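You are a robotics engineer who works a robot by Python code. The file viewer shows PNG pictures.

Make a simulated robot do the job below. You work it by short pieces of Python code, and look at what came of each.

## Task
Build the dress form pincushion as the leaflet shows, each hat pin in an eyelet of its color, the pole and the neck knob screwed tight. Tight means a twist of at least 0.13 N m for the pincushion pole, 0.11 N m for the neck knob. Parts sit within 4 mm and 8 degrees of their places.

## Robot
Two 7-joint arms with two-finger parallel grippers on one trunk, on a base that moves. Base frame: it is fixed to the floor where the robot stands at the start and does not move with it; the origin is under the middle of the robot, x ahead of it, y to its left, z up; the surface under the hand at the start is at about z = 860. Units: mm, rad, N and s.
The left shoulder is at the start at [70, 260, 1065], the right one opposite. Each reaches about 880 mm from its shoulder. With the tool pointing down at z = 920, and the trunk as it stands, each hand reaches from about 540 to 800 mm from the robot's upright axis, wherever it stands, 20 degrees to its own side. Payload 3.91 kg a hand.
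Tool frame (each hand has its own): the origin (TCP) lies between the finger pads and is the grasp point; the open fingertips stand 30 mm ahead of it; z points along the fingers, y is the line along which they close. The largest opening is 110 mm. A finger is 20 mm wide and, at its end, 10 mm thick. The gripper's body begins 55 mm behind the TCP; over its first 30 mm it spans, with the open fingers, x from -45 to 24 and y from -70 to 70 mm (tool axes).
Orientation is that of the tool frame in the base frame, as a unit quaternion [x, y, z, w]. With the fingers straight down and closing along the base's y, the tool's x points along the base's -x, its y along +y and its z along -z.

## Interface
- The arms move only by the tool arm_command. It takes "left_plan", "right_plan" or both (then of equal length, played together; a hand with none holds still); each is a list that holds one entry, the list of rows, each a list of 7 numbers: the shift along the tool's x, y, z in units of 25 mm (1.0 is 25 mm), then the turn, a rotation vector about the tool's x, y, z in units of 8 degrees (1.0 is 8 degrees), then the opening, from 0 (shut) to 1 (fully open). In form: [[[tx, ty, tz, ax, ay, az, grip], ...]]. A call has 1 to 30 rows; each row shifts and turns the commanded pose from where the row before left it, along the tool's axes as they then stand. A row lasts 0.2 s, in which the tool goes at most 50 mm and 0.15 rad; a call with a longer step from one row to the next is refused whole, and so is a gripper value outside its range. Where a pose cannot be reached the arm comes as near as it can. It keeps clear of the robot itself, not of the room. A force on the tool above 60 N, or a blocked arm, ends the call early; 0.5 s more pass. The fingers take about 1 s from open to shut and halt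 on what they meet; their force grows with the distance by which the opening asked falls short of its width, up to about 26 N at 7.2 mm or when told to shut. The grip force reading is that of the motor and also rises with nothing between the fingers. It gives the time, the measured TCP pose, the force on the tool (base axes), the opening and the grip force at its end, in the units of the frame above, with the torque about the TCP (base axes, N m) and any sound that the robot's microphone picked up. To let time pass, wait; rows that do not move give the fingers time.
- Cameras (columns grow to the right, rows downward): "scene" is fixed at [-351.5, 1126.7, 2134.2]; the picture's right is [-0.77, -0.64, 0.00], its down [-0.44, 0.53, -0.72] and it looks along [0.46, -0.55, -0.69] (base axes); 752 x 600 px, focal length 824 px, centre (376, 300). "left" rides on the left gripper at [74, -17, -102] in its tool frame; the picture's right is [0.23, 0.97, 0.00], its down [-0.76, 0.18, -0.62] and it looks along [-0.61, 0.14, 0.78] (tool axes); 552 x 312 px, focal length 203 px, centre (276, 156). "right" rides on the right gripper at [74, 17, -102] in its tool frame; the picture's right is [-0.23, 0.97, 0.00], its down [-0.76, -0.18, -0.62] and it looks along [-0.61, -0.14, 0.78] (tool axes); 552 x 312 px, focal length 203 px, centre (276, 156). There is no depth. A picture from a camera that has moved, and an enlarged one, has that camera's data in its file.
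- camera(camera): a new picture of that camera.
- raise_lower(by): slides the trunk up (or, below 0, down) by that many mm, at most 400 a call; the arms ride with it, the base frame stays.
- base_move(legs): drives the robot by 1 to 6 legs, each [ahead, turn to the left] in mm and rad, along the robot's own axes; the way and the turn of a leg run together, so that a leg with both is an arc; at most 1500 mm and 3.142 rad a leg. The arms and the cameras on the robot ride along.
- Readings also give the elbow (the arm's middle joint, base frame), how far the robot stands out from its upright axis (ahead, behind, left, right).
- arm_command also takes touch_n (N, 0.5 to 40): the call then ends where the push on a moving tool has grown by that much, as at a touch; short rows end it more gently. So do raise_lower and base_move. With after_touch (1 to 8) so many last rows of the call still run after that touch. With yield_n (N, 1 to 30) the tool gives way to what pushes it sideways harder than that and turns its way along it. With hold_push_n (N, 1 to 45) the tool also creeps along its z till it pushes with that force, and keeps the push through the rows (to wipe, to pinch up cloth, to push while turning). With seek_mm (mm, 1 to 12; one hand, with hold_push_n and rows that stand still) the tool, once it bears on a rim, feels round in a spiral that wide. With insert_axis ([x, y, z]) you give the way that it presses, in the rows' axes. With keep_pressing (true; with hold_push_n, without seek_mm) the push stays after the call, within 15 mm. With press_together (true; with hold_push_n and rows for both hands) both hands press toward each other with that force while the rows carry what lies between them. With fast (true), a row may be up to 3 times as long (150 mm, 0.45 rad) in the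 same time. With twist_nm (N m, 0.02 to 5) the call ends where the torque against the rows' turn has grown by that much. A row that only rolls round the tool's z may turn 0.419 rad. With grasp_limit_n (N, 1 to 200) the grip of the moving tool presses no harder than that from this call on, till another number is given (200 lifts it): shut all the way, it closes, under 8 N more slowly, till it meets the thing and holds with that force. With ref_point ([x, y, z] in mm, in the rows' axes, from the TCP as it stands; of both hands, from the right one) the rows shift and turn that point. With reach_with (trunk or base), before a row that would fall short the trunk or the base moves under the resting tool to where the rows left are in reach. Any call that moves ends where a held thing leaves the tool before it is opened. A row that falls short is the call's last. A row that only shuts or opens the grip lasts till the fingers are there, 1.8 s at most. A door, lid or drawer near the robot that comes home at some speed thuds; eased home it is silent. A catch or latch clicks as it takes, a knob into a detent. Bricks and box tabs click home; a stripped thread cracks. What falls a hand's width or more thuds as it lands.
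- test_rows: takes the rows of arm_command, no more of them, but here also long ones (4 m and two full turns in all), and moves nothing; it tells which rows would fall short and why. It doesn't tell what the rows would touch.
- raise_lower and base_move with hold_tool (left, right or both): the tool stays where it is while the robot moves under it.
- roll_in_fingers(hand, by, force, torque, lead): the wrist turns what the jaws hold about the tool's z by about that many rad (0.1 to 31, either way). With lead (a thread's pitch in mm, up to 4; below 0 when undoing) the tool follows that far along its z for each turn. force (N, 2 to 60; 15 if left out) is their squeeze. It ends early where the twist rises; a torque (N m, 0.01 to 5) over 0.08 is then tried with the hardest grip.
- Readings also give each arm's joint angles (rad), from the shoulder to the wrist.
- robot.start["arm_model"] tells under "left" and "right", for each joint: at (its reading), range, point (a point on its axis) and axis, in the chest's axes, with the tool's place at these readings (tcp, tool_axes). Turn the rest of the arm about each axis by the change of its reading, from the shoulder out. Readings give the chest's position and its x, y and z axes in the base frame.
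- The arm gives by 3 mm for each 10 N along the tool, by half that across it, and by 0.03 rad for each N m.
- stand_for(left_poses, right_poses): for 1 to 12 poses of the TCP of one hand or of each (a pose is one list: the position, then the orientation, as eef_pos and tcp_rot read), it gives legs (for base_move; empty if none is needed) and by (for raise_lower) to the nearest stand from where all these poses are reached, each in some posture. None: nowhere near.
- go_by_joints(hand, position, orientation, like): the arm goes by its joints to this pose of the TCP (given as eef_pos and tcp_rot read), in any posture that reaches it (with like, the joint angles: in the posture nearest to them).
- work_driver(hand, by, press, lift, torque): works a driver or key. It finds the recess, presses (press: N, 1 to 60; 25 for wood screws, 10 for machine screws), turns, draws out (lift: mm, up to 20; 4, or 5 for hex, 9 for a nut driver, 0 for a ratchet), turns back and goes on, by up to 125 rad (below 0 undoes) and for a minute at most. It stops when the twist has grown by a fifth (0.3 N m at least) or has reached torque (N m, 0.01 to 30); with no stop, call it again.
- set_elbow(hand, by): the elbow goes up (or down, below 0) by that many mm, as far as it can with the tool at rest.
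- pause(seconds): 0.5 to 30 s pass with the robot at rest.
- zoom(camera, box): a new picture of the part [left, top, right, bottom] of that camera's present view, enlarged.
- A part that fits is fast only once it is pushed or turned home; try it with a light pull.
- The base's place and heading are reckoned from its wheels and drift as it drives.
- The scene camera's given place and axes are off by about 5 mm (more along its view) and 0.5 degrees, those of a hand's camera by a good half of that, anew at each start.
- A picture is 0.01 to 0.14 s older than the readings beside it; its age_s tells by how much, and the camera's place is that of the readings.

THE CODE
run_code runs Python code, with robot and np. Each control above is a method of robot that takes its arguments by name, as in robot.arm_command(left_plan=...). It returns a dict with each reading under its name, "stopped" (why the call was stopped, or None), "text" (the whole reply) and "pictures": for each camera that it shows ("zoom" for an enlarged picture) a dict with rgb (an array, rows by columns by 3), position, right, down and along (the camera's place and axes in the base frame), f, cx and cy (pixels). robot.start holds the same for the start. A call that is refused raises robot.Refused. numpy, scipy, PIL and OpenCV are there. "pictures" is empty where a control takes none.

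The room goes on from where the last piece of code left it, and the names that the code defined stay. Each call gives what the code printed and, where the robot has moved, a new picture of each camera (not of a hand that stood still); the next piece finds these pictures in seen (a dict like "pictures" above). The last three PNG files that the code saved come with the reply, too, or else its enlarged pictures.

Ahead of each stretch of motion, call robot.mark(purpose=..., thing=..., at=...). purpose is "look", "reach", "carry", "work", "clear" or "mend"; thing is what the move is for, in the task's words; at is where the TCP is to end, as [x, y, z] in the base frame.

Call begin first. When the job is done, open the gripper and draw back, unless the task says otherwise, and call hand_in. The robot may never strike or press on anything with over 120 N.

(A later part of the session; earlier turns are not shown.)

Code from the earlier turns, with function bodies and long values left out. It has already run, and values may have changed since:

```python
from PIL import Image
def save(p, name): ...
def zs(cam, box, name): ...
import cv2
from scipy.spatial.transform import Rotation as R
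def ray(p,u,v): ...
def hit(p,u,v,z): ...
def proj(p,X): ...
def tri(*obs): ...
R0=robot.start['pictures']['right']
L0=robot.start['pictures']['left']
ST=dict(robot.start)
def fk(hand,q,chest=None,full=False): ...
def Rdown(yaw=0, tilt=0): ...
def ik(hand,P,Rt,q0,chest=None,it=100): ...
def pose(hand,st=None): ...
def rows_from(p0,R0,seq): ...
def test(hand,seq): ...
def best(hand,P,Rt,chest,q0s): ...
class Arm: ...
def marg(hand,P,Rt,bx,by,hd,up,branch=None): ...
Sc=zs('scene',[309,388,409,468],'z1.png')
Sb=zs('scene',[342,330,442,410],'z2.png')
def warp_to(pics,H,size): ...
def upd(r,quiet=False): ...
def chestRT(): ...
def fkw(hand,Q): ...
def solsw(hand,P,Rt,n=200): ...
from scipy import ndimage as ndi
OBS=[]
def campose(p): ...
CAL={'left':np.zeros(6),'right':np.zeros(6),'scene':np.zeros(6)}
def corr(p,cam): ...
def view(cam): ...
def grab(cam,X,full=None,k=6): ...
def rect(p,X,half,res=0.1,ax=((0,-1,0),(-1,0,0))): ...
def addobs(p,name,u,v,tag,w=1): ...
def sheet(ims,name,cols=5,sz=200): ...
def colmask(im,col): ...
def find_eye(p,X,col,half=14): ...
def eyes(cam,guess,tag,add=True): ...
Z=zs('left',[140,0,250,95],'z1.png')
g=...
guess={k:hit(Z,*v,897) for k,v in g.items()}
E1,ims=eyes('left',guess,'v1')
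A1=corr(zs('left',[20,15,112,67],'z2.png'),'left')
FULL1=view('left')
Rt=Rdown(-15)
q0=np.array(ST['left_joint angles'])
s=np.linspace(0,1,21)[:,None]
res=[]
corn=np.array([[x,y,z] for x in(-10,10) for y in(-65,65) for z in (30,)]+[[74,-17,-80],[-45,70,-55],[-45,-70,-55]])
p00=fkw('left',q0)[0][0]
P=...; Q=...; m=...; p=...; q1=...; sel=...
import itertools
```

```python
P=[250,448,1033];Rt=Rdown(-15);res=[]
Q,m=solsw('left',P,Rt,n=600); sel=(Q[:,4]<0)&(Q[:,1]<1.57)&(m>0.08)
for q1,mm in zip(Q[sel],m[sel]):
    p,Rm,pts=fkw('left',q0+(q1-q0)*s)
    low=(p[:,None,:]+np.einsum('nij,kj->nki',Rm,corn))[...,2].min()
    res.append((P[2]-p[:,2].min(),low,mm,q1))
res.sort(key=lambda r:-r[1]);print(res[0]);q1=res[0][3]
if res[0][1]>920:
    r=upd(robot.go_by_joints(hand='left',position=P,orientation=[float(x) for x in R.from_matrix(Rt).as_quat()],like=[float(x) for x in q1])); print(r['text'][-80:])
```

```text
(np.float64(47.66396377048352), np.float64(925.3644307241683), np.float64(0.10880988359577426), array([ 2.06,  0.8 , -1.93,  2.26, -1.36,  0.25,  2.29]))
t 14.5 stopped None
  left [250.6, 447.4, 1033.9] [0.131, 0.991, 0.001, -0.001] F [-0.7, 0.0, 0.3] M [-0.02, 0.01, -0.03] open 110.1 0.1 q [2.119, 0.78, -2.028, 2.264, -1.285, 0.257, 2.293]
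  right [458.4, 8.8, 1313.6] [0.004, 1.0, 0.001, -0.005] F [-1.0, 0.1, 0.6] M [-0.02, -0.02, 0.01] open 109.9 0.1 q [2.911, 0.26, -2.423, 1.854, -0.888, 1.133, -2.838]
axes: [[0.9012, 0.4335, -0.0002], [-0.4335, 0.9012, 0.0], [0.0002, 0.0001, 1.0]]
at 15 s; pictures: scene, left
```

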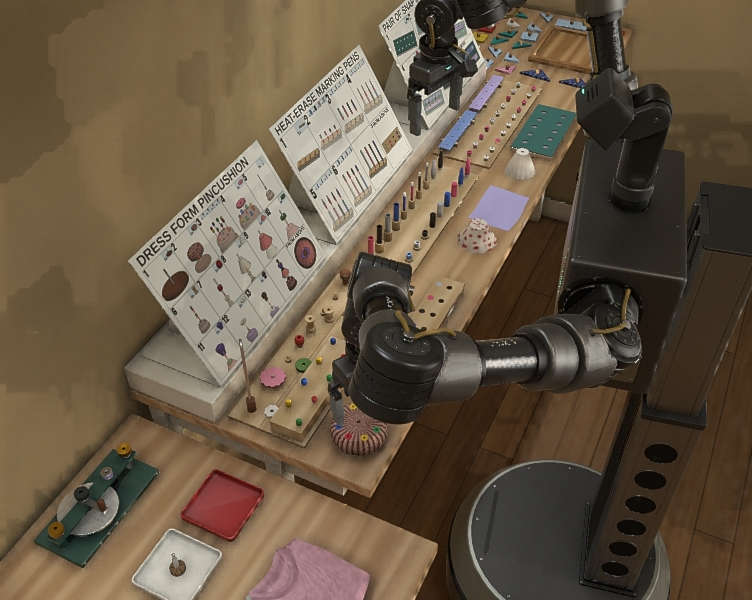

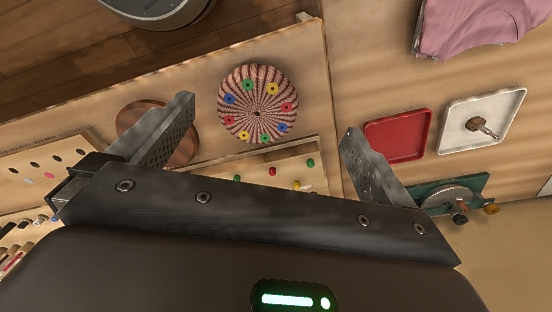

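```python
from scipy.optimize import least_squares
E2,ims=eyes('left',E1,'v2'); sheet(ims,'z1.png',4)
FULL2=view('left')
Fa=zs('left',[130,75,222,127],'z2.png');Fb=zs('left',[310,110,402,162],'z3.png')
# nominal mount from the readings
def mount_of(p,hand,st):
    o,Rc=campose(p);P,Rt=pose(hand,st);return Rt.T@(o-P),Rt.T@Rc
print(mount_of(Fa,'left',ST)); print(mount_of(L0,'left',robot.start)); print(mount_of(R0,'right',robot.start))
```

```text
e_b1 (array([273.44, 390.97, 897.  ]), np.float64(4.5), np.float64(13.9))
e_g1 (array([256.88, 415.53, 897.  ]), np.float64(4.5), np.float64(14.0))
e_y1 (array([262.53, 444.58, 897.  ]), np.float64(4.4), np.float64(14.1))
e_r1 (array([287.07, 461.09, 897.  ]), np.float64(4.4), np.float64(14.3))
e_b2 (array([316.12, 455.42, 897.  ]), np.float64(4.5), np.float64(13.8))
e_g2 (array([332.68, 430.87, 897.  ]), np.float64(4.4), np.float64(14.0))
e_y2 (array([327.06, 401.81, 897.  ]), np.float64(4.3), np.float64(14.2))
e_r2 (array([302.52, 385.29, 897.  ]), np.float64(4.4), np.float64(14.4))
(array([  74.61,  -15.9 , -102.36]), array([[ 0.23, -0.76, -0.61],
       [ 0.97,  0.18,  0.14],
       [ 0.  , -0.62,  0.78]]))
(array([  73.9 ,  -16.41, -103.67]), array([[ 0.23, -0.76, -0.61],
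       [ 0.97,  0.18,  0.15],
       [-0.  , -0.62,  0.78]]))
(array([  71.93,   15.65, -102.43]), array([[-0.23, -0.76, -0.61],
       [ 0.97, -0.18, -0.14],
       [-0.  , -0.62,  0.78]]))
at 15 s; pictures: z1.png, z2.png, z3.png
```

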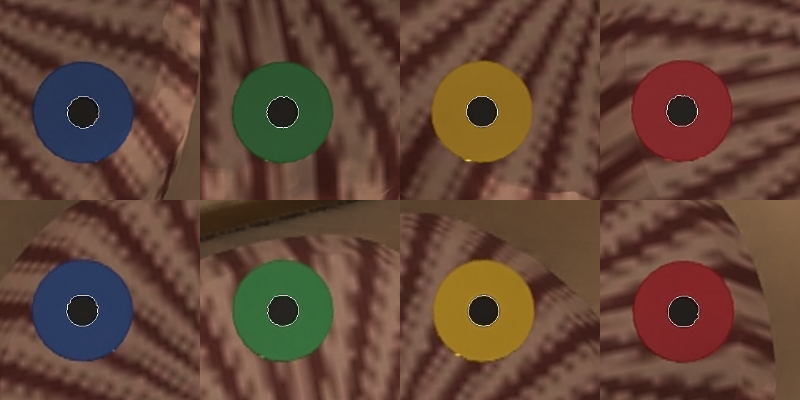

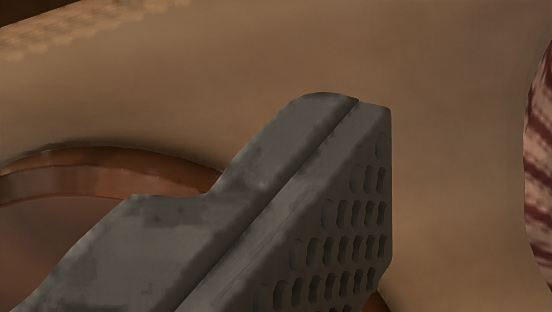

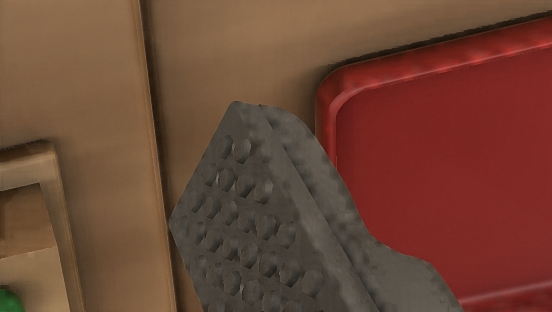

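```python
Ms=[mount_of(Fa,'left',ST),mount_of(L0,'left',robot.start)]
RmL=R.from_matrix([m[1] for m in Ms]).mean().as_matrix(); print(np.round(RmL,4).tolist())
def ab(p,u,v): return np.array([(u-p['cx'])/p['f'],(v-p['cy'])/p['f']])
padL=[(ab(Fa,391.5,107),[10,-55,30]),(ab(Fa,393,257),[-10,-55,30]),(ab(Fb,231,100),[10,55,30]),(ab(Fb,167.5,223),[-10,55,30])]
for a,X in padL:
    d=RmL@np.r_[a,1];o=np.array([74,-17,-102.]);print(X,o+d*(30-o[2])/d[2], o+d*(X[1]-o[1])/d[1])
def fitmount(pad,Rm0,t0):
    def f(x):
        Rm=Rm0@R.from_rotvec(x[3:6]).as_matrix();t=t0+x[:3];r=[]
        for a,X in pad:
            X=np.array(X,float);X[0]*=x[6];c=Rm.T@(X-t);r+=list((c[:2]/c[2]-a)*c[2]/0.25)
        return np.r_[r,x[:3]/3,x[3:6]/0.005,(x[6]-1)/.2]
    s=least_squares(f,[0,0,0,0,0,0,1]);return s.x,s.fun
x,fn=fitmount(padL,RmL,np.array([74,-17,-102.]));print(np.round(x,4).tolist(),fn)
Ga=zs('right',[150,110,242,162],'z2.png');Gb=zs('right',[320,80,412,132],'z3.png')
Wc=corr(zs('left',[205,55,315,150],'z1.png'),'left')
```

```text
[[0.2281, -0.7608, -0.6076], [0.9736, 0.1772, 0.1436], [-0.0015, -0.6243, 0.7812]]
[10, -55, 30] [ 11.61 -57.48  30.  ] [ 15.44 -55.    21.91]
[-10, -55, 30] [ -7.46 -57.56  30.  ] [ -2.31 -55.    21.66]
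[10, 55, 30] [10.95 53.63 30.  ] [ 9.73 55.   32.55]
[-10, 55, 30] [-8.48 53.77 30.  ] [-9.92 55.   32.29]
[-2.4477, 2.1028, 1.3716, 0.0003, 0.0012, -0.0053, 0.9513] [ 0.02  0.05 -0.01  0.51  0.29  0.12 -0.25 -0.64 -0.82  0.7   0.46  0.05  0.23 -1.05 -0.24]
at 15 s; pictures: z2.png, z3.png, z1.png
```

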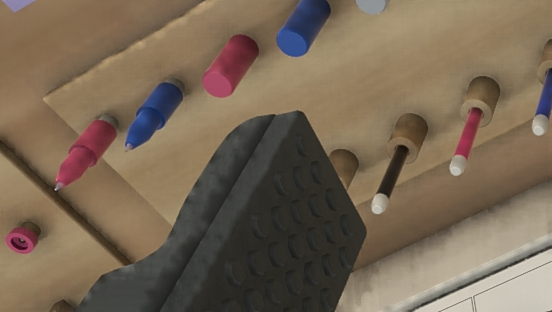

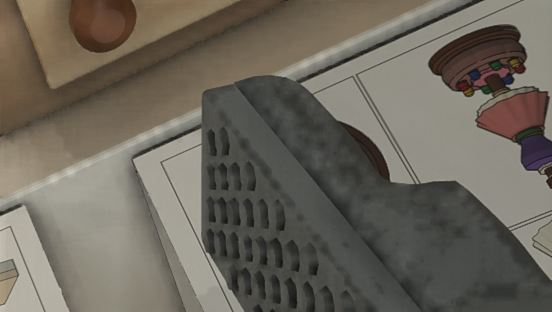

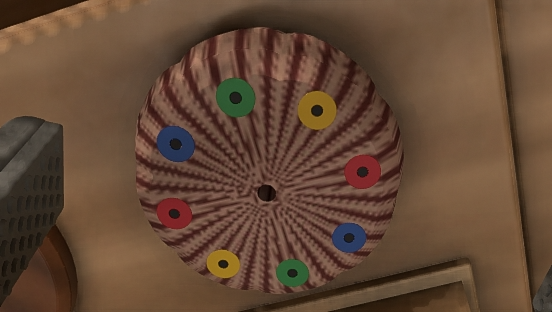

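```python
T0={'left':np.array([74,-17,-102.]),'right':np.array([74,17,-102.])}
Mi=np.diag([1,-1,1.]); RmR=Mi@RmL@np.diag([-1,1,1.]); RM={'left':RmL,'right':RmR}
print(RmR, mount_of(R0,'right',robot.start)[1])
CAL['left']=np.r_[RmL.T@x[:3],x[3:6]]
padR=[(ab(Ga,301,110),[10,-55,30]),(ab(Ga,367.5,231),[-10,-55,30]),(ab(Gb,202,90),[10,55,30]),(ab(Gb,202,243),[-10,55,30])]
xr,fn=fitmount(padR,RmR,T0['right']);print(np.round(xr,4).tolist(),fn)
CAL['right']=np.r_[RmR.T@xr[:3],xr[3:6]]
def obsray(o):
    c=CAL[o['cam']];d=o['Rc']@R.from_rotvec(c[3:]).as_matrix()@np.r_[o['ab'],1];return o['pos']+o['Rc']@c[:3],d/np.linalg.norm(d)
def trio(name,views=None):
    A=np.zeros((3,3));b=np.zeros(3);rs=[]
    for o in OBS:
        if o['name']==name and (views is None or o['view'] in views):
            p,d=obsray(o);M=np.eye(3)-np.outer(d,d);A+=M;b+=M@p;rs.append((p,M))
    X=np.linalg.solve(A,b);return X,np.array([np.linalg.norm(M@(X-p)) for p,M in rs])
for k in E1: print(k,*trio(k))
for v in ('v1','v2'):
  for z in (895,900):
    pts=[]
    for o in OBS:
        if o['view']==v: p,d=obsray(o);pts.append(p+d*(z-p[2])/d[2])
    pts=np.array(pts);print(v,z,pts.mean(0),np.linalg.norm(pts-pts.mean(0),axis=1))
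Wc=corr(Wc['raw'],'left')
```

```text
[[-0.23 -0.76 -0.61]
 [ 0.97 -0.18 -0.14]
 [ 0.   -0.62  0.78]] [[-0.23 -0.76 -0.61]
 [ 0.97 -0.18 -0.14]
 [-0.   -0.62  0.78]]
[-1.9541, 0.2287, 2.5283, -0.0002, -0.0003, 0.0012, 0.9612] [ 0.12 -0.42 -0.01  0.32  0.09  0.33 -0.18 -0.24 -0.65  0.08  0.84 -0.04 -0.06  0.24 -0.19]
e_b1 [277.62 391.29 894.81] [0.91 0.91]
e_g1 [260.19 416.33 897.14] [0.97 0.97]
e_y1 [265.2  445.37 898.44] [0.96 0.96]
e_r1 [289.5  461.82 898.09] [0.93 0.93]
e_b2 [318.74 456.31 897.24] [0.9 0.9]
e_g2 [335.95 431.84 896.21] [0.87 0.87]
e_y2 [331.1  402.55 895.17] [0.83 0.83]
e_r2 [307.04 385.57 894.3 ] [0.84 0.84]
v1 895 [299.31 422.94 895.  ] [38.64 38.65 38.73 38.7  38.64 38.68 38.74 38.73]
v1 900 [297.55 424.21 900.  ] [38.05 38.06 38.13 38.11 38.05 38.09 38.15 38.14]
v2 895 [298.09 424.51 895.  ] [38.76 38.77 38.84 38.8  38.73 38.76 38.85 38.83]
v2 900 [295.57 425.1  900.  ] [37.95 37.96 38.03 37.99 37.93 37.95 38.04 38.02]
at 15 s; pictures: none, as the robot has not moved
```

```python
CMD={'left':[np.array([250,448,1033.]),Rdown(-15),1.0],'right':[*pose('right'),1.0]}
LOG=[]
def campose_tcp(p,hand):
    o,Rc=campose(p);Rt=Rc@RM[hand].T;return o-Rt@T0[hand],Rt
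def path(hand,wps,v=36,blend=25,n=None,w=0.12,gspan=None):
    """wps: list of (P,Rt,grip); None keeps. Smooth polyline with eased speed."""
    p0,R0_,g0=CMD[hand];Ps=[p0];Rs=[R0_];Gs=[g0]
    for P,Rt,g in wps:
        Ps.append(Ps[-1] if P is None else np.array(P,float));Rs.append(Rs[-1] if Rt is None else Rt);Gs.append(Gs[-1] if g is None else g)
    L=[max(np.linalg.norm(Ps[i+1]-Ps[i]),np.linalg.norm(R.from_matrix(Rs[i].T@Rs[i+1]).as_rotvec())*v/w,1e-6) for i in range(len(wps))]
    cs=np.r_[0,np.cumsum(L)];tot=cs[-1]
    def lin(s):
        i=min(np.searchsorted(cs,s,side='right')-1,len(L)-1);t=(s-cs[i])/L[i]
        return Ps[i]+t*(Ps[i+1]-Ps[i]),Rs[i]@R.from_rotvec(t*R.from_matrix(Rs[i].T@Rs[i+1]).as_rotvec()).as_matrix(),Gs[i]+t*(Gs[i+1]-Gs[i])
    def at(s):
        P,Rt,g=lin(s)
        for i in range(1,len(L)):
            b=min(blend,L[i-1]/2,L[i]/2)
            if abs(s-cs[i])<b:
                t=(s-cs[i]+b)/(2*b);P=(1-t)**2*lin(cs[i]-b)[0]+2*t*(1-t)*Ps[i]+t*t*lin(cs[i]+b)[0]
        return P,Rt,g
    if n is None: n=int(np.ceil(tot/v))+(2 if tot>25 else 1 if tot>4 else 0)
    n=min(max(n,1),30);k=np.arange(n);wt=np.minimum(1,np.minimum((k+1)/2.6,(n-k)/3.2)) if n>2 else np.ones(n)
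    return [at(s) for s in np.cumsum(wt)/wt.sum()*tot*(1-1e-12)]
def run(seqs,quiet=False,**kw):
    plans={h+'_plan':[rows_from(CMD[h][0],CMD[h][1],[(p,Rm,min(1,max(0,g))) for p,Rm,g in sq])] for h,sq in seqs.items()}
    r=robot.arm_command(**plans,**kw);upd(r,True)
    for h,sq in seqs.items():
        P,Rt=pose(h);CMD[h]=[np.array(sq[-1][0]),sq[-1][1],min(1,max(0,sq[-1][2]))]
        Pc,Rc_=campose_tcp(r['pictures'][h],h) if h in r['pictures'] else (P,Rt)
        e=P-CMD[h][0];ec=Pc-CMD[h][0];ea=R.from_matrix(Rt@CMD[h][1].T).as_rotvec()*1000;eca=R.from_matrix(Rc_@CMD[h][1].T).as_rotvec()*1000
        LOG.append((h,CMD[h][0].copy(),e,ec,ea,eca))
        if not quiet: print(f"t={r['time']} {h} {P} err {e} cam {ec} ang {ea.round()} {eca.round()} F {r[h+'_ft_force']} M {r[h+'_moment']} open {r[h+'_opening']} {r[h+'_grasp_force']} q {np.array(r[h+'_joint angles'])}")
        if r['stopped'] or np.linalg.norm(e)>4:
            CMD[h][0]=(P+Pc)/2;print('  resync',h)
    extra=[l for l in r['text'].split('\n') if not l.startswith(('time','left_','right_','trunk tr','robot x','stands out','chest'))]
    if r['stopped'] or extra: print('  stopped:',r['stopped'],extra)
    return r
def move(hand,wps,v=36,blend=25,n=None,**kw): return run({hand:path(hand,wps,v,blend,n)},**kw)
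def grip(hand,mm,n=1,**kw): return run({hand:[(CMD[hand][0],CMD[hand][1],mm/110)]*n},**kw)
Rg=Rdown(-15);C=np.array([298,424.2,896.5]);G=C-25*Rg[:,0];print(G)
robot.mark(purpose='reach',thing='cushion',at=[float(G[0]),float(G[1]),898])
r=move('left',[([G[0],G[1],950],Rg,1)])
```

```text
[322.15 417.73 896.5 ]
t=16.1 left [323.5 417.5 951.2] err [ 1.35 -0.23  1.2 ] cam [ 1.35 -0.23  1.2 ] ang [ 2.  2. -1.] [ 2.  2. -1.] F [0.2, 0.1, 0.4] M [-0.04, -0.02, 0.01] open 110.1 0.1 q [ 1.89  0.57 -2.06  2.03 -1.18  0.1   2.28]
  stopped: None ["left joints allow a turn about the tool's z of: [5.236, -0.698]"]
at 16 s; pictures: scene, left
```

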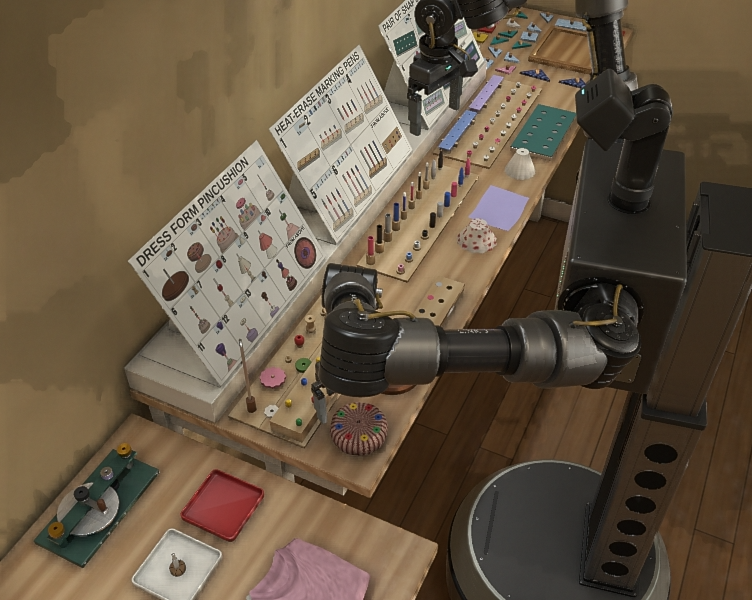

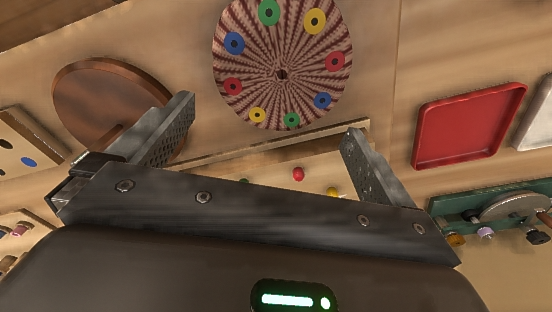

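```python
def run(seqs,quiet=False,**kw):
    plans={h+'_plan':[rows_from(CMD[h][0],CMD[h][1],[(p,Rm,min(1,max(0,g))) for p,Rm,g in sq])] for h,sq in seqs.items()}
    r=robot.arm_command(**plans,**kw);upd(r,True)
    for h,sq in seqs.items():
        P,Rt=pose(h);CMD[h]=[np.array(sq[-1][0]),sq[-1][1],min(1,max(0,sq[-1][2]))]
        Pc,Rc_=campose_tcp(robot.camera(camera=h)['pictures'][h],h)
        e=P-CMD[h][0];ec=Pc-CMD[h][0];ea=R.from_matrix(Rt@CMD[h][1].T).as_rotvec()*1000;eca=R.from_matrix(Rc_@CMD[h][1].T).as_rotvec()*1000
        LOG.append((h,CMD[h][0].copy(),e,ec,ea,eca))
        if not quiet: print(f"t={r['time']} {h} {P} err {e} cam {ec} ang {ea.round()} {eca.round()} F {r[h+'_ft_force']} M {r[h+'_moment']} open {r[h+'_opening']} {r[h+'_grasp_force']} q {np.array(r[h+'_joint angles'])}")
        if r['stopped'] or np.linalg.norm(e)>4:
            CMD[h][0]=(P+Pc)/2;print('  resync',h)
    extra=[l for l in r['text'].split('\n') if not l.startswith(('time','left_','right_','trunk tr','robot x','stands out','chest','left joints allow','right joints allow'))]
    if r['stopped'] or extra: print('  stopped:',r['stopped'],extra)
    return r
def ring(E,campos,Rr=38.5):
    """scale the plane hits about the camera so that the ring has its radius; E: name->point"""
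    pts=np.array(list(E.values()))
    s=least_squares(lambda x:np.linalg.norm(pts[:,:2]-x[:2],axis=1)-x[2],[*pts.mean(0)[:2],38])
    c=np.r_[s.x[:2],pts[0,2]];k=Rr/s.x[2]
    return campos+(c-campos)*k,{n:campos+(p-campos)*k for n,p in E.items()},np.abs(s.fun).max()
def tool_of(full,hand): return campose_tcp(full['raw'],hand)
E3,ims=eyes('left',{k:np.r_[v[:2]+[2,1],896.5] for k,v in E2.items()},'v3')
F=view('left');c,E,e=ring(E3,F['position']);Pc,Rc_=tool_of(F,'left')
print(c,e,'tcp by cam',Pc,'in tool',Rc_.T@(c-Pc), 'fk',fkw('left',ST['left_joint angles'])[0])
for k in E1: print(k,*trio(k))
im,P=rect(F,[c[0],c[1],882],70,0.2,ax=(Rg[:,1]*-1,Rg[:,0]))
cv2.circle(im,(350,350),275,(255,255,255),1);Image.fromarray(im).save('z1.png')
```

```text
e_b1 (array([276.76, 392.64, 896.5 ]), np.float64(4.5), np.float64(14.1))
e_g1 (array([259.99, 417.26, 896.5 ]), np.float64(4.5), np.float64(14.0))
e_y1 (array([265.56, 446.49, 896.5 ]), np.float64(4.4), np.float64(14.2))
e_r1 (array([290.16, 463.18, 896.5 ]), np.float64(4.4), np.float64(14.3))
e_b2 (array([319.36, 457.62, 896.5 ]), np.float64(4.5), np.float64(14.1))
e_g2 (array([336.15, 433.04, 896.5 ]), np.float64(4.5), np.float64(14.1))
e_y2 (array([330.64, 403.78, 896.5 ]), np.float64(4.4), np.float64(14.3))
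e_r2 (array([306.02, 387.03, 896.5 ]), np.float64(4.4), np.float64(14.4))
[297.62 425.08 898.06] 0.04305053006663684 tcp by cam [324.03 417.85 952.15] in tool [27.21  0.15 54.18] fk [[321.87 418.23 950.55]]
e_b1 [276.49 392.49 898.05] [1.07 0.86 0.43]
e_g1 [259.67 416.97 899.23] [1.02 0.99 0.41]
e_y1 [264.98 445.66 899.67] [0.93 1.05 0.44]
e_r1 [289.03 462.03 899.73] [0.87 1.05 0.43]
e_b2 [317.7  456.61 899.62] [0.88 1.03 0.39]
e_g2 [334.42 432.49 899.2 ] [0.92 0.99 0.43]
e_y2 [329.72 403.5  897.93] [0.95 0.87 0.49]
e_r2 [305.93 386.6  896.74] [1.03 0.75 0.46]
at 16 s; pictures: z1.png
```

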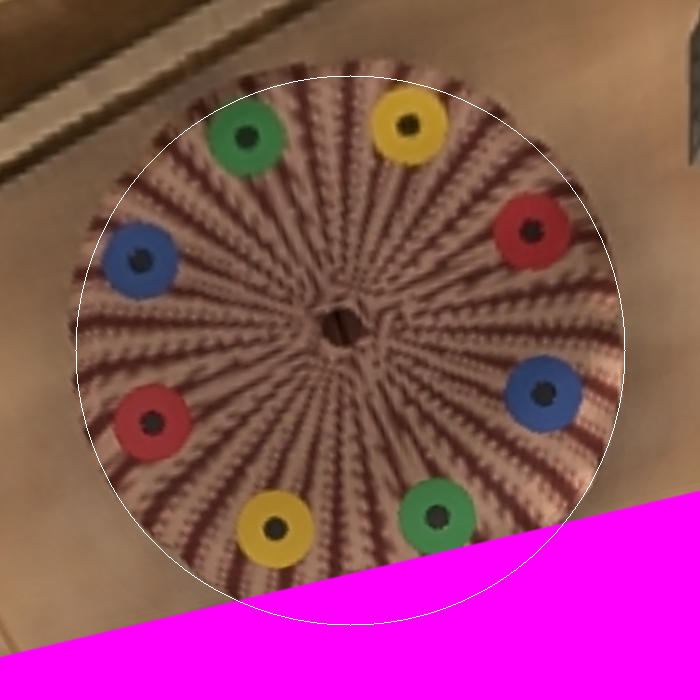

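```python
def tshift(hand,d): return CMD[hand][0]+CMD[hand][1]@np.array(d,float)
r=move('left',[(tshift('left',[2,0.1,20]),None,1),(tshift('left',[2,0.1,53]),None,1)],touch_n=4)
if not r['stopped']:
    r=grip('left',80)
    E3,ims=eyes('left',{k:v for k,v in E.items()},'v4',add=False)
    F=view('left');c,E4,e=ring(E3,F['position']);Pc,Rc_=tool_of(F,'left');print(c,e,'in tool',Rc_.T@(c-Pc))
```

```text
t=18.7 left [320.2 419.3 897.3] err [-0.04  0.96  0.3 ] cam [ 0.53 -0.06  0.65] ang [ 2.  2. -1.] [-0.  2. -1.] F [-0.2, -0.3, 0.1] M [-0.02, -0.01, 0.0] open 110.1 0.0 q [ 1.77  0.56 -2.09  1.99 -1.13 -0.01  2.24]
t=19.2 left [320.3 419.4 897.1] err [0.06 1.06 0.1 ] cam [0.49 0.05 0.54] ang [ 2.  2. -1.] [-1.  2. -1.] F [-0.3, 0.6, 0.2] M [0.0, -0.03, -0.01] open 102.8 25.6 q [ 1.77  0.56 -2.09  1.98 -1.13 -0.01  2.24]
e_b1 (array([275.85, 392.87, 898.06]), np.float64(4.4), np.float64(14.0))
e_g1 (array([259.23, 417.09, 898.06]), np.float64(4.4), np.float64(14.0))
e_y1 (array([264.6 , 445.9 , 898.06]), np.float64(4.4), np.float64(14.0))
e_r1 (array([288.75, 462.42, 898.06]), np.float64(4.4), np.float64(14.1))
e_b2 (array([317.52, 457.03, 898.06]), np.float64(4.4), np.float64(13.9))
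e_g2 (array([334.18, 432.88, 898.06]), np.float64(4.4), np.float64(13.9))
e_y2 (array([328.88, 404.07, 898.06]), np.float64(4.3), np.float64(14.1))
e_r2 (array([304.71, 387.46, 898.06]), np.float64(4.4), np.float64(14.3))
[296.96 424.94 897.55] 0.052618577357471 in tool [24.66  0.14  0.04]
at 19 s; pictures: scene, left, 108_zoom.png, 109_zoom.png, 110_zoom.png
```

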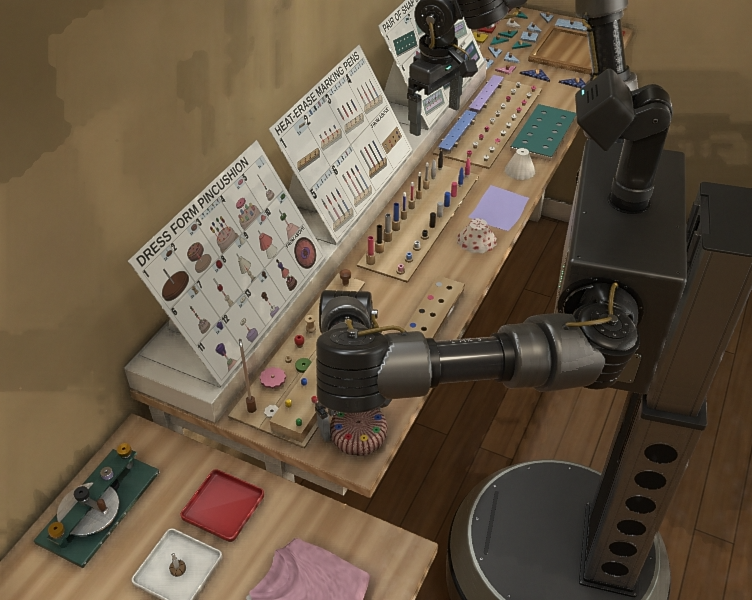

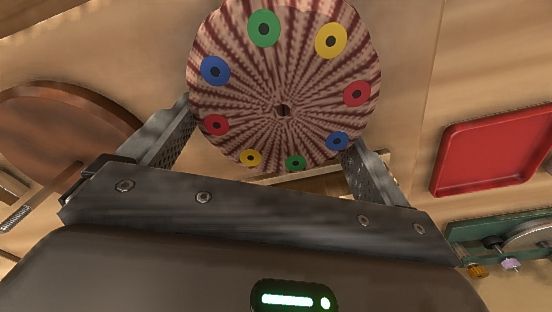

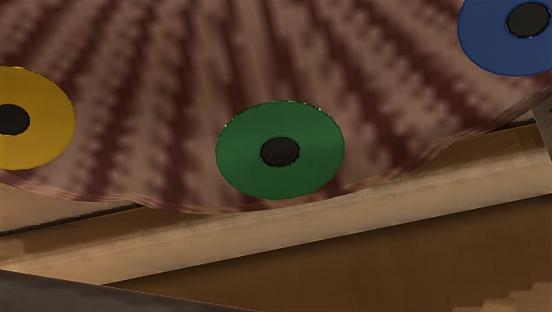

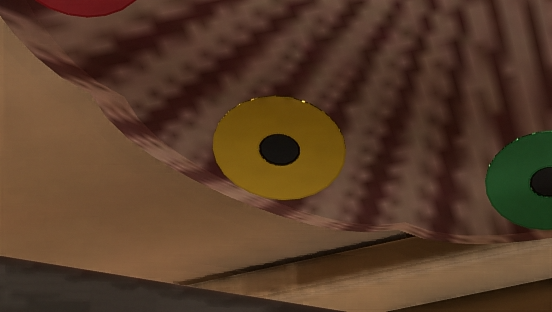

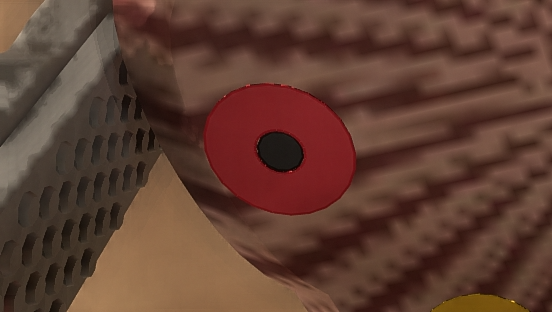

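```python
A1=corr(A1['raw'],'left')
A4=corr(zs('left',[0,185,92,237],'z1.png'),'left')
for z in (925,930,935): print(hit(A1,152,157,z))
print(hit(A1,368,119,875))
```

```text
[356.4  253.19 925.  ]
[353.49 257.47 930.  ]
[350.59 261.74 935.  ]
[352.22 261.08 875.  ]
at 19 s; pictures: z1.png
```

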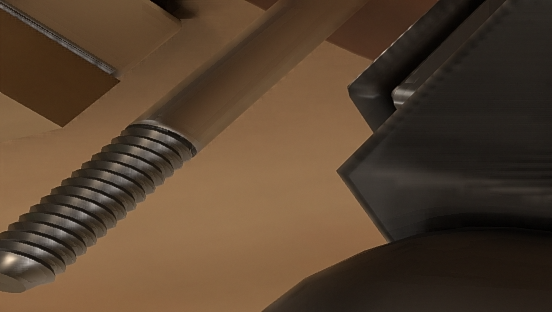

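```python
addobs(A1,'stud',152,157,'v1');addobs(A4,'stud',3,281,'v4')
print(trio('stud'))
STUD=trio('stud')[0]
def cam_at(hand,P,Rt):
    Rc=Rt@RM[hand];p=dict(position=np.array(P)+Rt@T0[hand],right=Rc[:,0],down=Rc[:,1],along=Rc[:,2],f=203,cx=276,cy=156);return corr(p,hand)
for P,y in (([320,419,990],-15),([360,385,990],-15),([385,370,990],-15),([390,360,990],-15),([380,370,990],-30),([380,380,990],0)):
    print(P,y,proj(cam_at('left',P,Rdown(y)),[STUD,STUD-[0,0,58]]).round().tolist())
```

```text
(array([350.69, 261.03, 934.35]), array([0.32, 0.32]))
[320, 419, 990] -15 [[106.0, 142.0], [139.0, 113.0]]
[360, 385, 990] -15 [[120.0, 100.0], [154.0, 77.0]]
[385, 370, 990] -15 [[123.0, 67.0], [159.0, 50.0]]
[390, 360, 990] -15 [[133.0, 59.0], [167.0, 44.0]]
[380, 370, 990] -30 [[139.0, 110.0], [168.0, 86.0]]
[380, 380, 990] 0 [[106.0, 27.0], [150.0, 18.0]]
at 19 s; pictures: none, as the robot has not moved
```

```python
robot.mark(purpose='carry',thing='cushion',at=[374.5,254.5,915])
r=move('left',[(CMD['left'][0]+[0,0,70],None,None),([357,360,990],None,None)],v=28,blend=30)
F=view('left')
def ringfit(cam,guess,tag=None):
    """eyelet ring pose: centre, normal, points (base frame by this view)"""
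    full=view(cam);ob=[];names=[]
    for nm,X in guess.items():
        u,v=proj(full,X)
        if not(4<u<548 and 4<v<308): continue
        p=grab(cam,X,full);f,im=find_eye(p,X,nm[-2])
        if f and 3.5<f[1]<5.5 and 12.5<f[2]<15.5: ob.append(proj(full,f[0]));names.append(nm)
    idx=np.array([ORD.index(n) for n in names]);ob=np.array(ob)
    def model(x,i): 
        a=x[3]-i*np.pi/4;return x[:3]+(38.5*np.stack([np.cos(a),np.sin(a),0*a],1))@R.from_rotvec([x[4],x[5],0]).as_matrix().T
    g=np.array([guess[n] for n in ORD]);c0=g.mean(0);a0=np.arctan2(*(g[0]-c0)[1::-1])
    s=least_squares(lambda x:np.r_[(proj(full,model(x,idx))-ob).ravel(),x[4:]*1.0],[*c0,a0,0,0])
    return s.x,dict(zip(ORD,model(s.x,np.arange(8)))),np.abs(s.fun).max(),len(names),full
ORD=['e_b1','e_g1','e_y1','e_r1','e_b2','e_g2','e_y2','e_r2']
Pc4,Rc4=Pc,Rc_
Et={k:Rc4.T@(v-Pc4) for k,v in E4.items()}
def cush_in_tool():
    F=view('left');Pc,Rc_=tool_of(F,'left')
    x,E,e,n,F=ringfit('left',{k:Pc+Rc_@v for k,v in Et.items()})
    print('cushion',x[:3],'in tool',Rc_.T@(x[:3]-Pc),'tilt mrad',x[4:]*1000,'res',round(e,2),n);return x,E,Rc_.T@(x[:3]-Pc)
cush_in_tool()
A5=grab('left',STUD-[0,0,25],k=5);save(A5,'z1.png');print(proj(A5,STUD))
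```

```text
t=21.2 left [357.6 359.5 989.9] err [ 0.6 -0.5 -0.1] cam [1.36 0.32 1.16] ang [ 2.  2. -1.] [-0.  3.  1.] F [0.2, -0.5, -0.9] M [-0.02, -0.02, 0.03] open 102.8 26.5 q [ 1.93  0.41 -1.97  1.98 -1.22  0.2   2.4 ]
cushion [334.54 366.9  991.2 ] in tool [24.71  0.21  0.04] tilt mrad [-4.33  0.09] res 0.02 8
[214.65 215.23]
at 21 s; pictures: scene, left, z1.png
```

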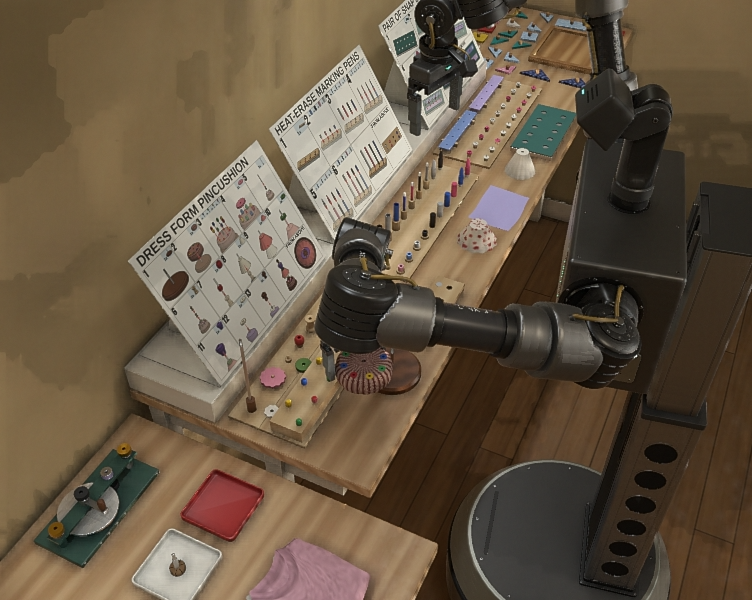

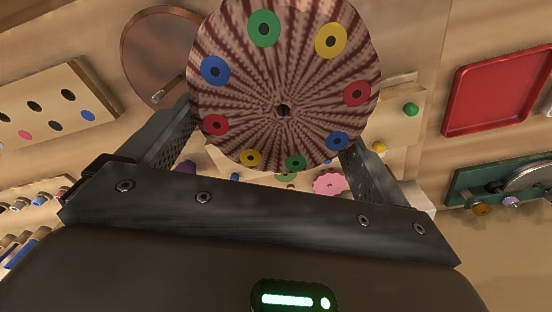

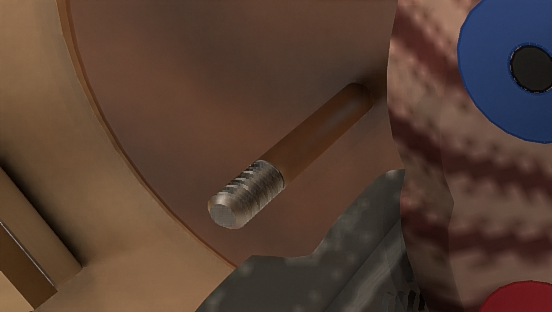

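```python
addobs(A5,'stud',222,215,'v5');print(trio('stud'),trio('stud',['v4','v5']),trio('stud',['v1','v5']))
addobs(A5,'studb',359,97,'v5');addobs(A1,'studb',368,119,'v1');print(trio('studb'))
for z in (932,934,936): print(hit(A5,222,215,z), hit(A5,359,97,z-60))
# base outline
Fb=view('left');im,P=rect(Fb,[351,261,874],70,0.2);cv2.circle(im,(350,350),275,(255,255,255),1);cv2.circle(im,(350,350),300,(255,255,0),1);Image.fromarray(im).save('z1.png')
```

```text
(array([350.33, 261.97, 934.77]), array([0.41, 0.53, 0.52])) (array([350.08, 262.28, 934.79]), array([0.48, 0.48])) (array([349.  , 264.47, 938.01]), array([0.22, 0.22]))
(array([348.09, 266.68, 883.13]), array([0.24, 0.24]))
[351.64 260.73 932.  ] [351.22 261.31 872.  ]
[350.81 262.02 934.  ] [350.62 262.25 874.  ]
[349.99 263.32 936.  ] [350.02 263.19 876.  ]
at 21 s; pictures: z1.png
```

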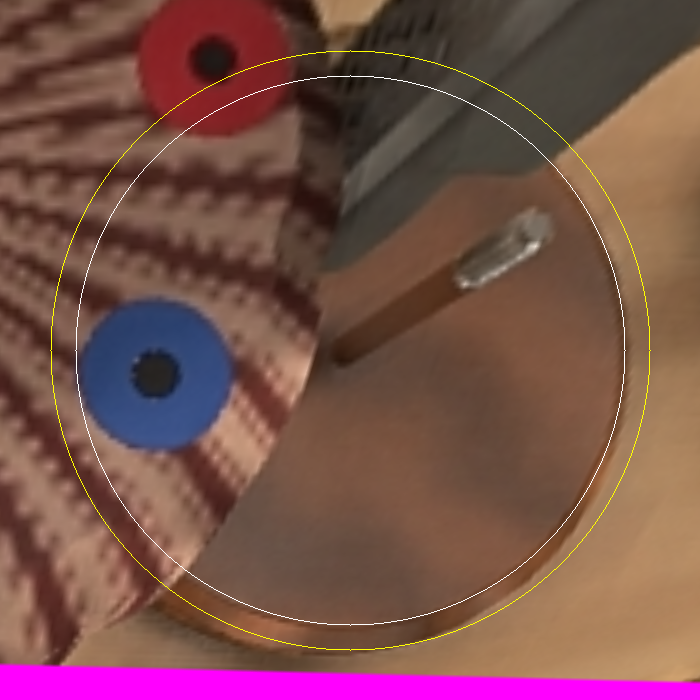

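```python
STUD=np.array([350.3,262.2,934.7])
def bias(hand,k=4):
    L=[l for l in LOG if l[0]==hand and np.linalg.norm(l[2])<4][-k:];return np.mean([(l[2]+l[3])/2 for l in L],0)
print(bias('left'))
T=STUD-Rg@np.array([24.7,0.2,0])-bias('left')
r=move('left',[([T[0],T[1],988],None,None),([T[0],T[1],979],None,None)],v=28,blend=8)
r=move('left',[([T[0],T[1],960],None,None)],v=5,touch_n=3)
```

```text
[0.71 0.17 0.63]
t=23.0 left [374.3 255.9 977.8] err [ 0.91  0.46 -1.2 ] cam [ 2.31  0.49 -0.53] ang [ 0.  0. -1.] [-2.  2. -0.] F [0.1, -0.6, -0.7] M [-0.02, -0.05, 0.0] open 102.8 26.2 q [ 1.88  0.16 -1.9   1.95 -1.21  0.18  2.64]
t=24.2 left [374.  255.8 972.4] err [ 0.61  0.36 12.4 ] cam [ 1.23  0.19 13.51] ang [ 2.  2. -1.] [-2.  3. -0.] F [0.3, -0.3, 0.1] M [0.01, -0.02, 0.01] open 102.8 26.0 q [ 1.88  0.16 -1.92  1.95 -1.19  0.17  2.64]
  resync left
  stopped: stopped in row 4 (left hand): the force on the tool changed by as much as was asked; the commanded pose now lies on the row's line, as far along as the tool got ["stopped in row 4 (left hand): the force on the tool changed by as much as was asked; the commanded pose now lies on the row's line, as far along as the tool got"]
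at 24 s; pictures: scene, left
```

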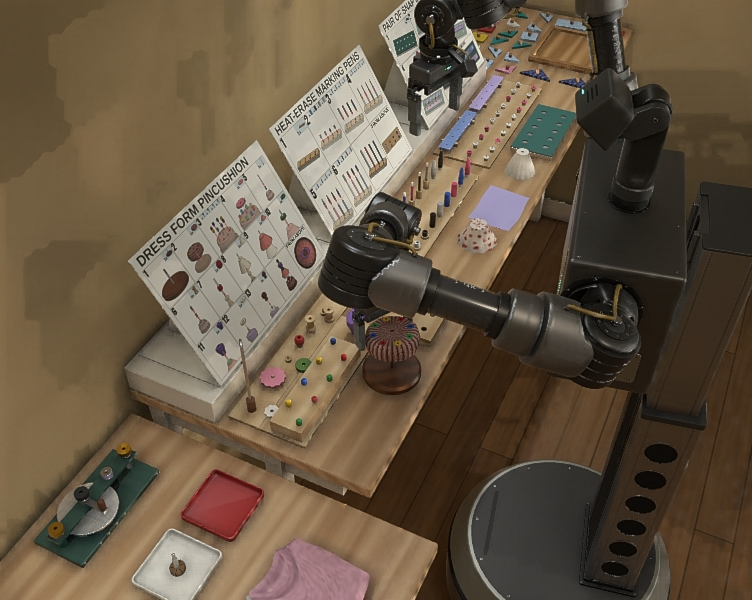

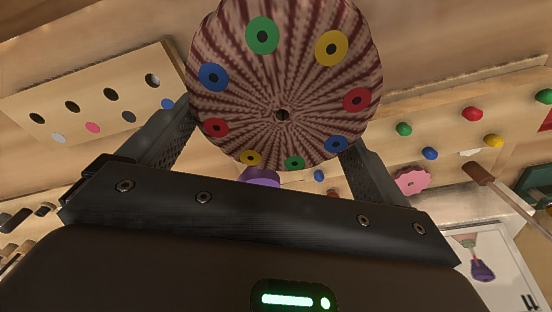

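```python
x,E,ct=cush_in_tool()
n=R.from_rotvec([x[4],x[5],0]).as_matrix()[:,2];print('normal',n*1000,'bottom hole',x[:3]-40*n)
zs('scene',[345,305,440,400],'z1.png');
```

```text
cushion [352.74 261.72 975.13] in tool [22.71  0.21 -1.57] tilt mrad [20.12 95.2 ] res 0.1 8
normal [ 95.05 -20.09 995.27] bottom hole [348.94 262.53 935.32]
at 24 s; pictures: z1.png
```

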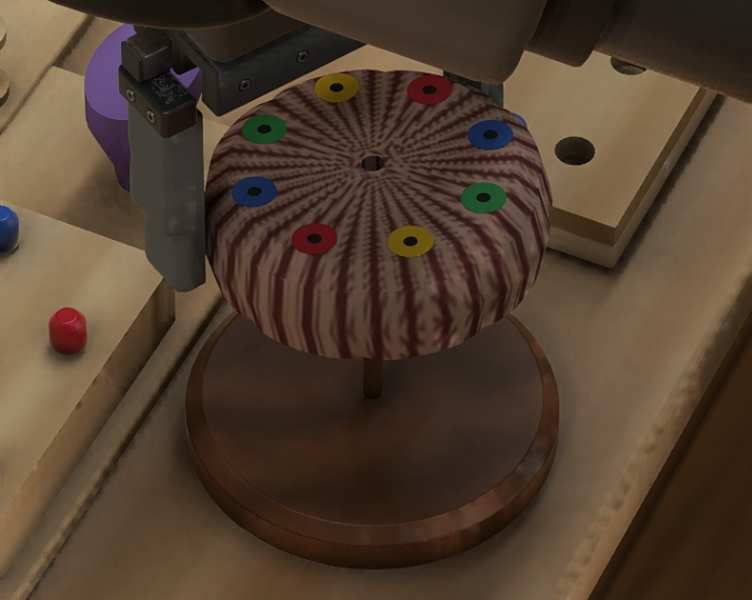

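```python
# scene-camera observations of the ring now and on the table
def ring_obs(p,guess,tag):
    out={}
    for nm,X in guess.items():
        f,im=find_eye(p,X,nm[-2],half=12)
        if f and 3.3<f[1]<5.7 and 12<f[2]<16: addobs(p,nm,*proj(p,f[0]),tag);out[nm]=f[0]
    return out
Sn=corr(robot.zoom(camera='scene',box=[335,290,460,390])['pictures']['zoom'],'scene');Scc=corr(Sc,'scene');Sbc=corr(Sb,'scene')
gs={'e_b1':(520,218),'e_g1':(507,312),'e_y1':(415,372),'e_r1':(297,362),'e_b2':(225,288),'e_g2':(241,195),'e_y2':(333,138),'e_r2':(447,147)}
o1=ring_obs(Scc,{k:hit(Scc,*v,897.6) for k,v in gs.items()},'s_table');print(len(o1),np.mean(list(o1.values()),0))
off=np.mean(list(o1.values()),0)-[297.3,425,897.6]
o2=ring_obs(Sn,{k:v+off for k,v in E.items()},'s_air');print(len(o2),np.mean(list(o2.values()),0)-x[:3],off)
eyes('left',E,'v6');
def polar(p,c,r0=48,r1=66,res=.05):
    a=np.radians(np.arange(0,360,.5));rr=np.arange(r0,r1,res)
    P=np.array(c)+rr[:,None,None]*np.stack([np.cos(a),np.sin(a),0*a],1)[None]
    uv=proj(p,P)-.5
    return cv2.remap(np.asarray(p['rgb']).astype(np.uint8),uv[...,0].astype(np.float32),uv[...,1].astype(np.float32),cv2.INTER_CUBIC,borderValue=(255,0,255))
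FULL1=corr(FULL1['raw'],'left');FULL2=corr(FULL2['raw'],'left')
cs=hit(Sbc,374.5,279,874.7)
ims=[polar(Sbc,cs),polar(A5,[350.3,262.5,874.7]),polar(Fb,[350.3,262.5,874.7]),polar(FULL1,[352,261,874.7])]
for im in ims: im[140,::6]=255;im[240,::6]=255
Image.fromarray(np.clip(np.vstack(ims)*1.5,0,255).astype(np.uint8)).save('z1.png')
```

```text
8 [290.96 410.26 897.6 ]
8 [ -6.17 -17.42   0.  ] [ -6.34 -14.74   0.  ]
e_b1 (array([331.83, 229.44, 976.48]), np.float64(4.3), np.float64(13.8))
e_g1 (array([315.24, 253.7 , 978.55]), np.float64(4.4), np.float64(13.9))
e_y1 (array([320.63, 282.68, 978.62]), np.float64(4.3), np.float64(14.0))
e_r1 (array([344.83, 299.38, 976.65]), np.float64(4.3), np.float64(13.9))
e_b2 (array([373.66, 294.02, 973.78]), np.float64(4.3), np.float64(13.5))
e_g2 (array([390.25, 269.74, 971.71]), np.float64(4.2), np.float64(13.4))
e_y2 (array([384.85, 240.77, 971.64]), np.float64(4.2), np.float64(13.5))
e_r2 (array([360.66, 224.08, 973.61]), np.float64(4.2), np.float64(13.8))
at 24 s; pictures: z1.png
```

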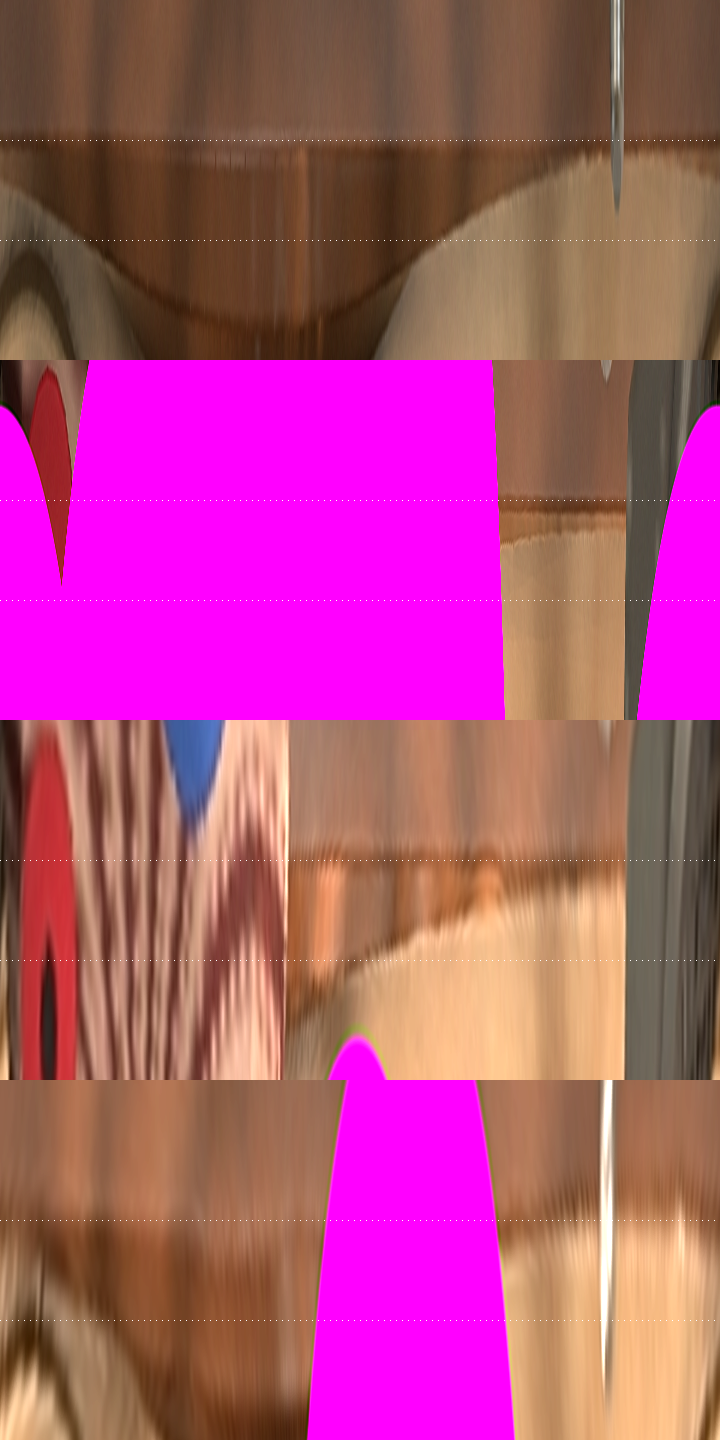

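```python
addobs(A4,'studj',163,139,'v4');addobs(A5,'studj',270.5,175,'v5');addobs(A1,'studj',226,146,'v1')
addobs(Sbc,'stud',377,126.5,'s');addobs(Sbc,'studj',376.5,168.5,'s');addobs(Sbc,'studb',374.5,278,'s')
def ringpts(x,Rr):
    a=x[3]-np.arange(8)*np.pi/4;return x[:3]+(Rr*np.stack([np.cos(a),np.sin(a),0*a],1))@R.from_rotvec([x[4],x[5],0]).as_matrix().T
views=['v1','v2','v3','v4','v5','v6']
def BA(ztip=None):
    def unpack(z): return z[:6],z[6:12],z[12:48].reshape(6,6),np.r_[z[48:52],0,0],z[52:58],z[58],z[59:64],z[64]
    def f(z):
        cl,cs,vn,r1,r2,Rr,st,pw=unpack(z);P1=ringpts(r1,Rr);P2=ringpts(r2,Rr);res=[]
        for o in OBS:
            c=cl if o['cam']=='left' else cs;pos=o['pos']+o['Rc']@c[:3];Rc=o['Rc']@R.from_rotvec(c[3:]).as_matrix()
            if o['view'] in views:
                v=vn[views.index(o['view'])];Rv=R.from_rotvec(v[3:]).as_matrix();pos=pos+v[:3];Rc=Rv@Rc
            if o['name'] in ORD: X=(P2 if o['view'] in('v6','s_air') else P1)[ORD.index(o['name'])];sg=0.06
            else: X=np.r_[st[:2],st[2+['stud','studj','studb'].index(o['name'])]];sg=0.6 if (o['name']=='studb' or (o['name']=='stud' and o['view']=='v4')) else 0.25
            q=Rc.T@(X-pos);res+=list((q[:2]/q[2]-o['ab'])*q[2]/sg)
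        Rm=RmL@R.from_rotvec(cl[3:]).as_matrix();t=T0['left']+RmL@cl[:3]
        for a,X in padL:
            X=np.array(X,float);X[0]*=pw;c=Rm.T@(X-t);res+=list((c[:2]/c[2]-a)*c[2]/0.3)
        res+=list(cl[:3]/3)+list(cl[3:]/.005)+list(cs[:3]/6)+list(cs[3:]/.009)+list((vn[:,:3]/.6).ravel())+list((vn[:,3:]/.0015).ravel())+[(Rr-38.5)/.1,(pw-1)/.2]
        return np.array(res)
    a0=np.arctan2(*(E3['e_b1']-[297,425,0])[1::-1])
    z0=np.r_[CAL['left'],np.zeros(6),np.zeros(36),297,425,897.6,a0,x,38.5,350.3,262.2,934.7,917,874.7,.95]
    s=least_squares(f,z0,x_scale='jac');cov=np.linalg.inv(s.jac.T@s.jac)
    return unpack(s.x),unpack(np.sqrt(np.diag(cov))),s
U,SG,s=BA()
for n_,u,g_ in zip(['cl','cs','vn','r1','r2','Rr','st','pw'],U,SG): print(n_,np.round(u,4).tolist() if n_!='vn' else u*[1,1,1,1e3,1e3,1e3],'+-',np.round(g_,3).tolist() if n_!='vn' else '')
print(np.sqrt(np.mean(s.fun**2)))
```

```text
cl [0.716, 1.607, 3.0075, 0.0019, 0.0055, -0.0032] +- [0.295, 0.256, 0.398, 0.001, 0.002, 0.002]
cs [-2.5249, 0.2614, -1.1041, -0.0031, -0.008, -0.0032] +- [2.591, 2.078, 2.533, 0.001, 0.002, 0.002]
vn [[-0.46  0.7   0.58 -0.12  0.25 -1.3 ]
 [ 0.43 -0.37  0.18 -0.41 -0.71  0.41]
 [-0.26 -0.15 -0.8  -0.21  0.33  0.93]
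 [ 0.4   0.56 -0.3   0.69 -0.07  0.75]
 [-0.41  0.02 -0.27  0.03  0.52 -0.25]
 [ 0.28 -0.79  0.61  0.53 -0.53 -0.53]] +- 
r1 [297.0296, 424.9669, 898.1391, -2.1499, 0.0, 0.0] +- [0.401, 0.347, 0.672, 0.002, 0.0, 0.0]
r2 [352.8511, 260.6842, 976.3522, -2.1462, 0.0267, 0.0961] +- [0.499, 0.453, 0.612, 0.002, 0.002, 0.001]
Rr 38.2588 +- 0.069
st [349.7229, 263.3087, 934.6507, 917.576, 875.0183] +- [0.731, 0.905, 1.077, 1.127, 1.38]
pw 0.9495 +- 0.016
0.566474061423089
at 24 s; pictures: none, as the robot has not moved
```

```python
CAL['left']=U[0].copy();CAL['scene']=U[1].copy()
r2=U[4];n=R.from_rotvec([r2[4],r2[5],0]).as_matrix()[:,2];hole=r2[:3]-41*n
tcp_true=LOG[-1][1]+LOG[-1][3]+U[2][5,:3]
print(hole,tcp_true,CMD['left'][0])
Rfix=R.from_rotvec([-r2[4],-r2[5],0]).as_matrix()
tgt=np.array([349.6,263.5,hole[2]+2.5])
d=tgt+Rfix@(tcp_true-hole)-tcp_true;print(d)
robot.mark(purpose='carry',thing='cushion',at=[377,256,915])
p0=CMD['left'][0].copy()
r=move('left',[(p0+[0,0,2],None,None),(p0+d,Rfix@CMD['left'][1],None)],n=4,blend=1)
r=move('left',[(p0+d-[0,0,12],None,None)],v=2,touch_n=1.5)
x,E,ct=cush_in_tool()
```

```text
[348.92 261.78 935.56] [374.9  254.84 974.12] [374.31 255.72 972.96]
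[-3.15  2.79  4.99]
t=25.3 left [370.3 258.  977.2] err [-0.86 -0.5  -0.74] cam [ 0.27 -0.91  2.  ] ang [-4.  3.  2.] [-2.  5. -0.] F [0.1, -0.1, -0.4] M [0.0, -0.04, 0.01] open 102.8 26.4 q [ 1.88  0.21 -1.9   2.05 -1.16  0.07  2.68]
t=27.0 left [370.6 258.4 966.4] err [-0.56 -0.1   0.46] cam [-0.41 -0.98  1.73] ang [-4.  3.  0.] [-2.  6. -0.] F [-0.3, 0.0, -0.9] M [0.02, -0.02, 0.03] open 102.8 25.6 q [ 1.86  0.21 -1.91  2.04 -1.16  0.04  2.67]
cushion [348.9  263.36 967.06] in tool [22.58 -0.02 -1.53] tilt mrad [-2.45  2.83] res 0.03 8
at 27 s; pictures: scene, left, 168_zoom.png, 169_zoom.png, 170_zoom.png
```

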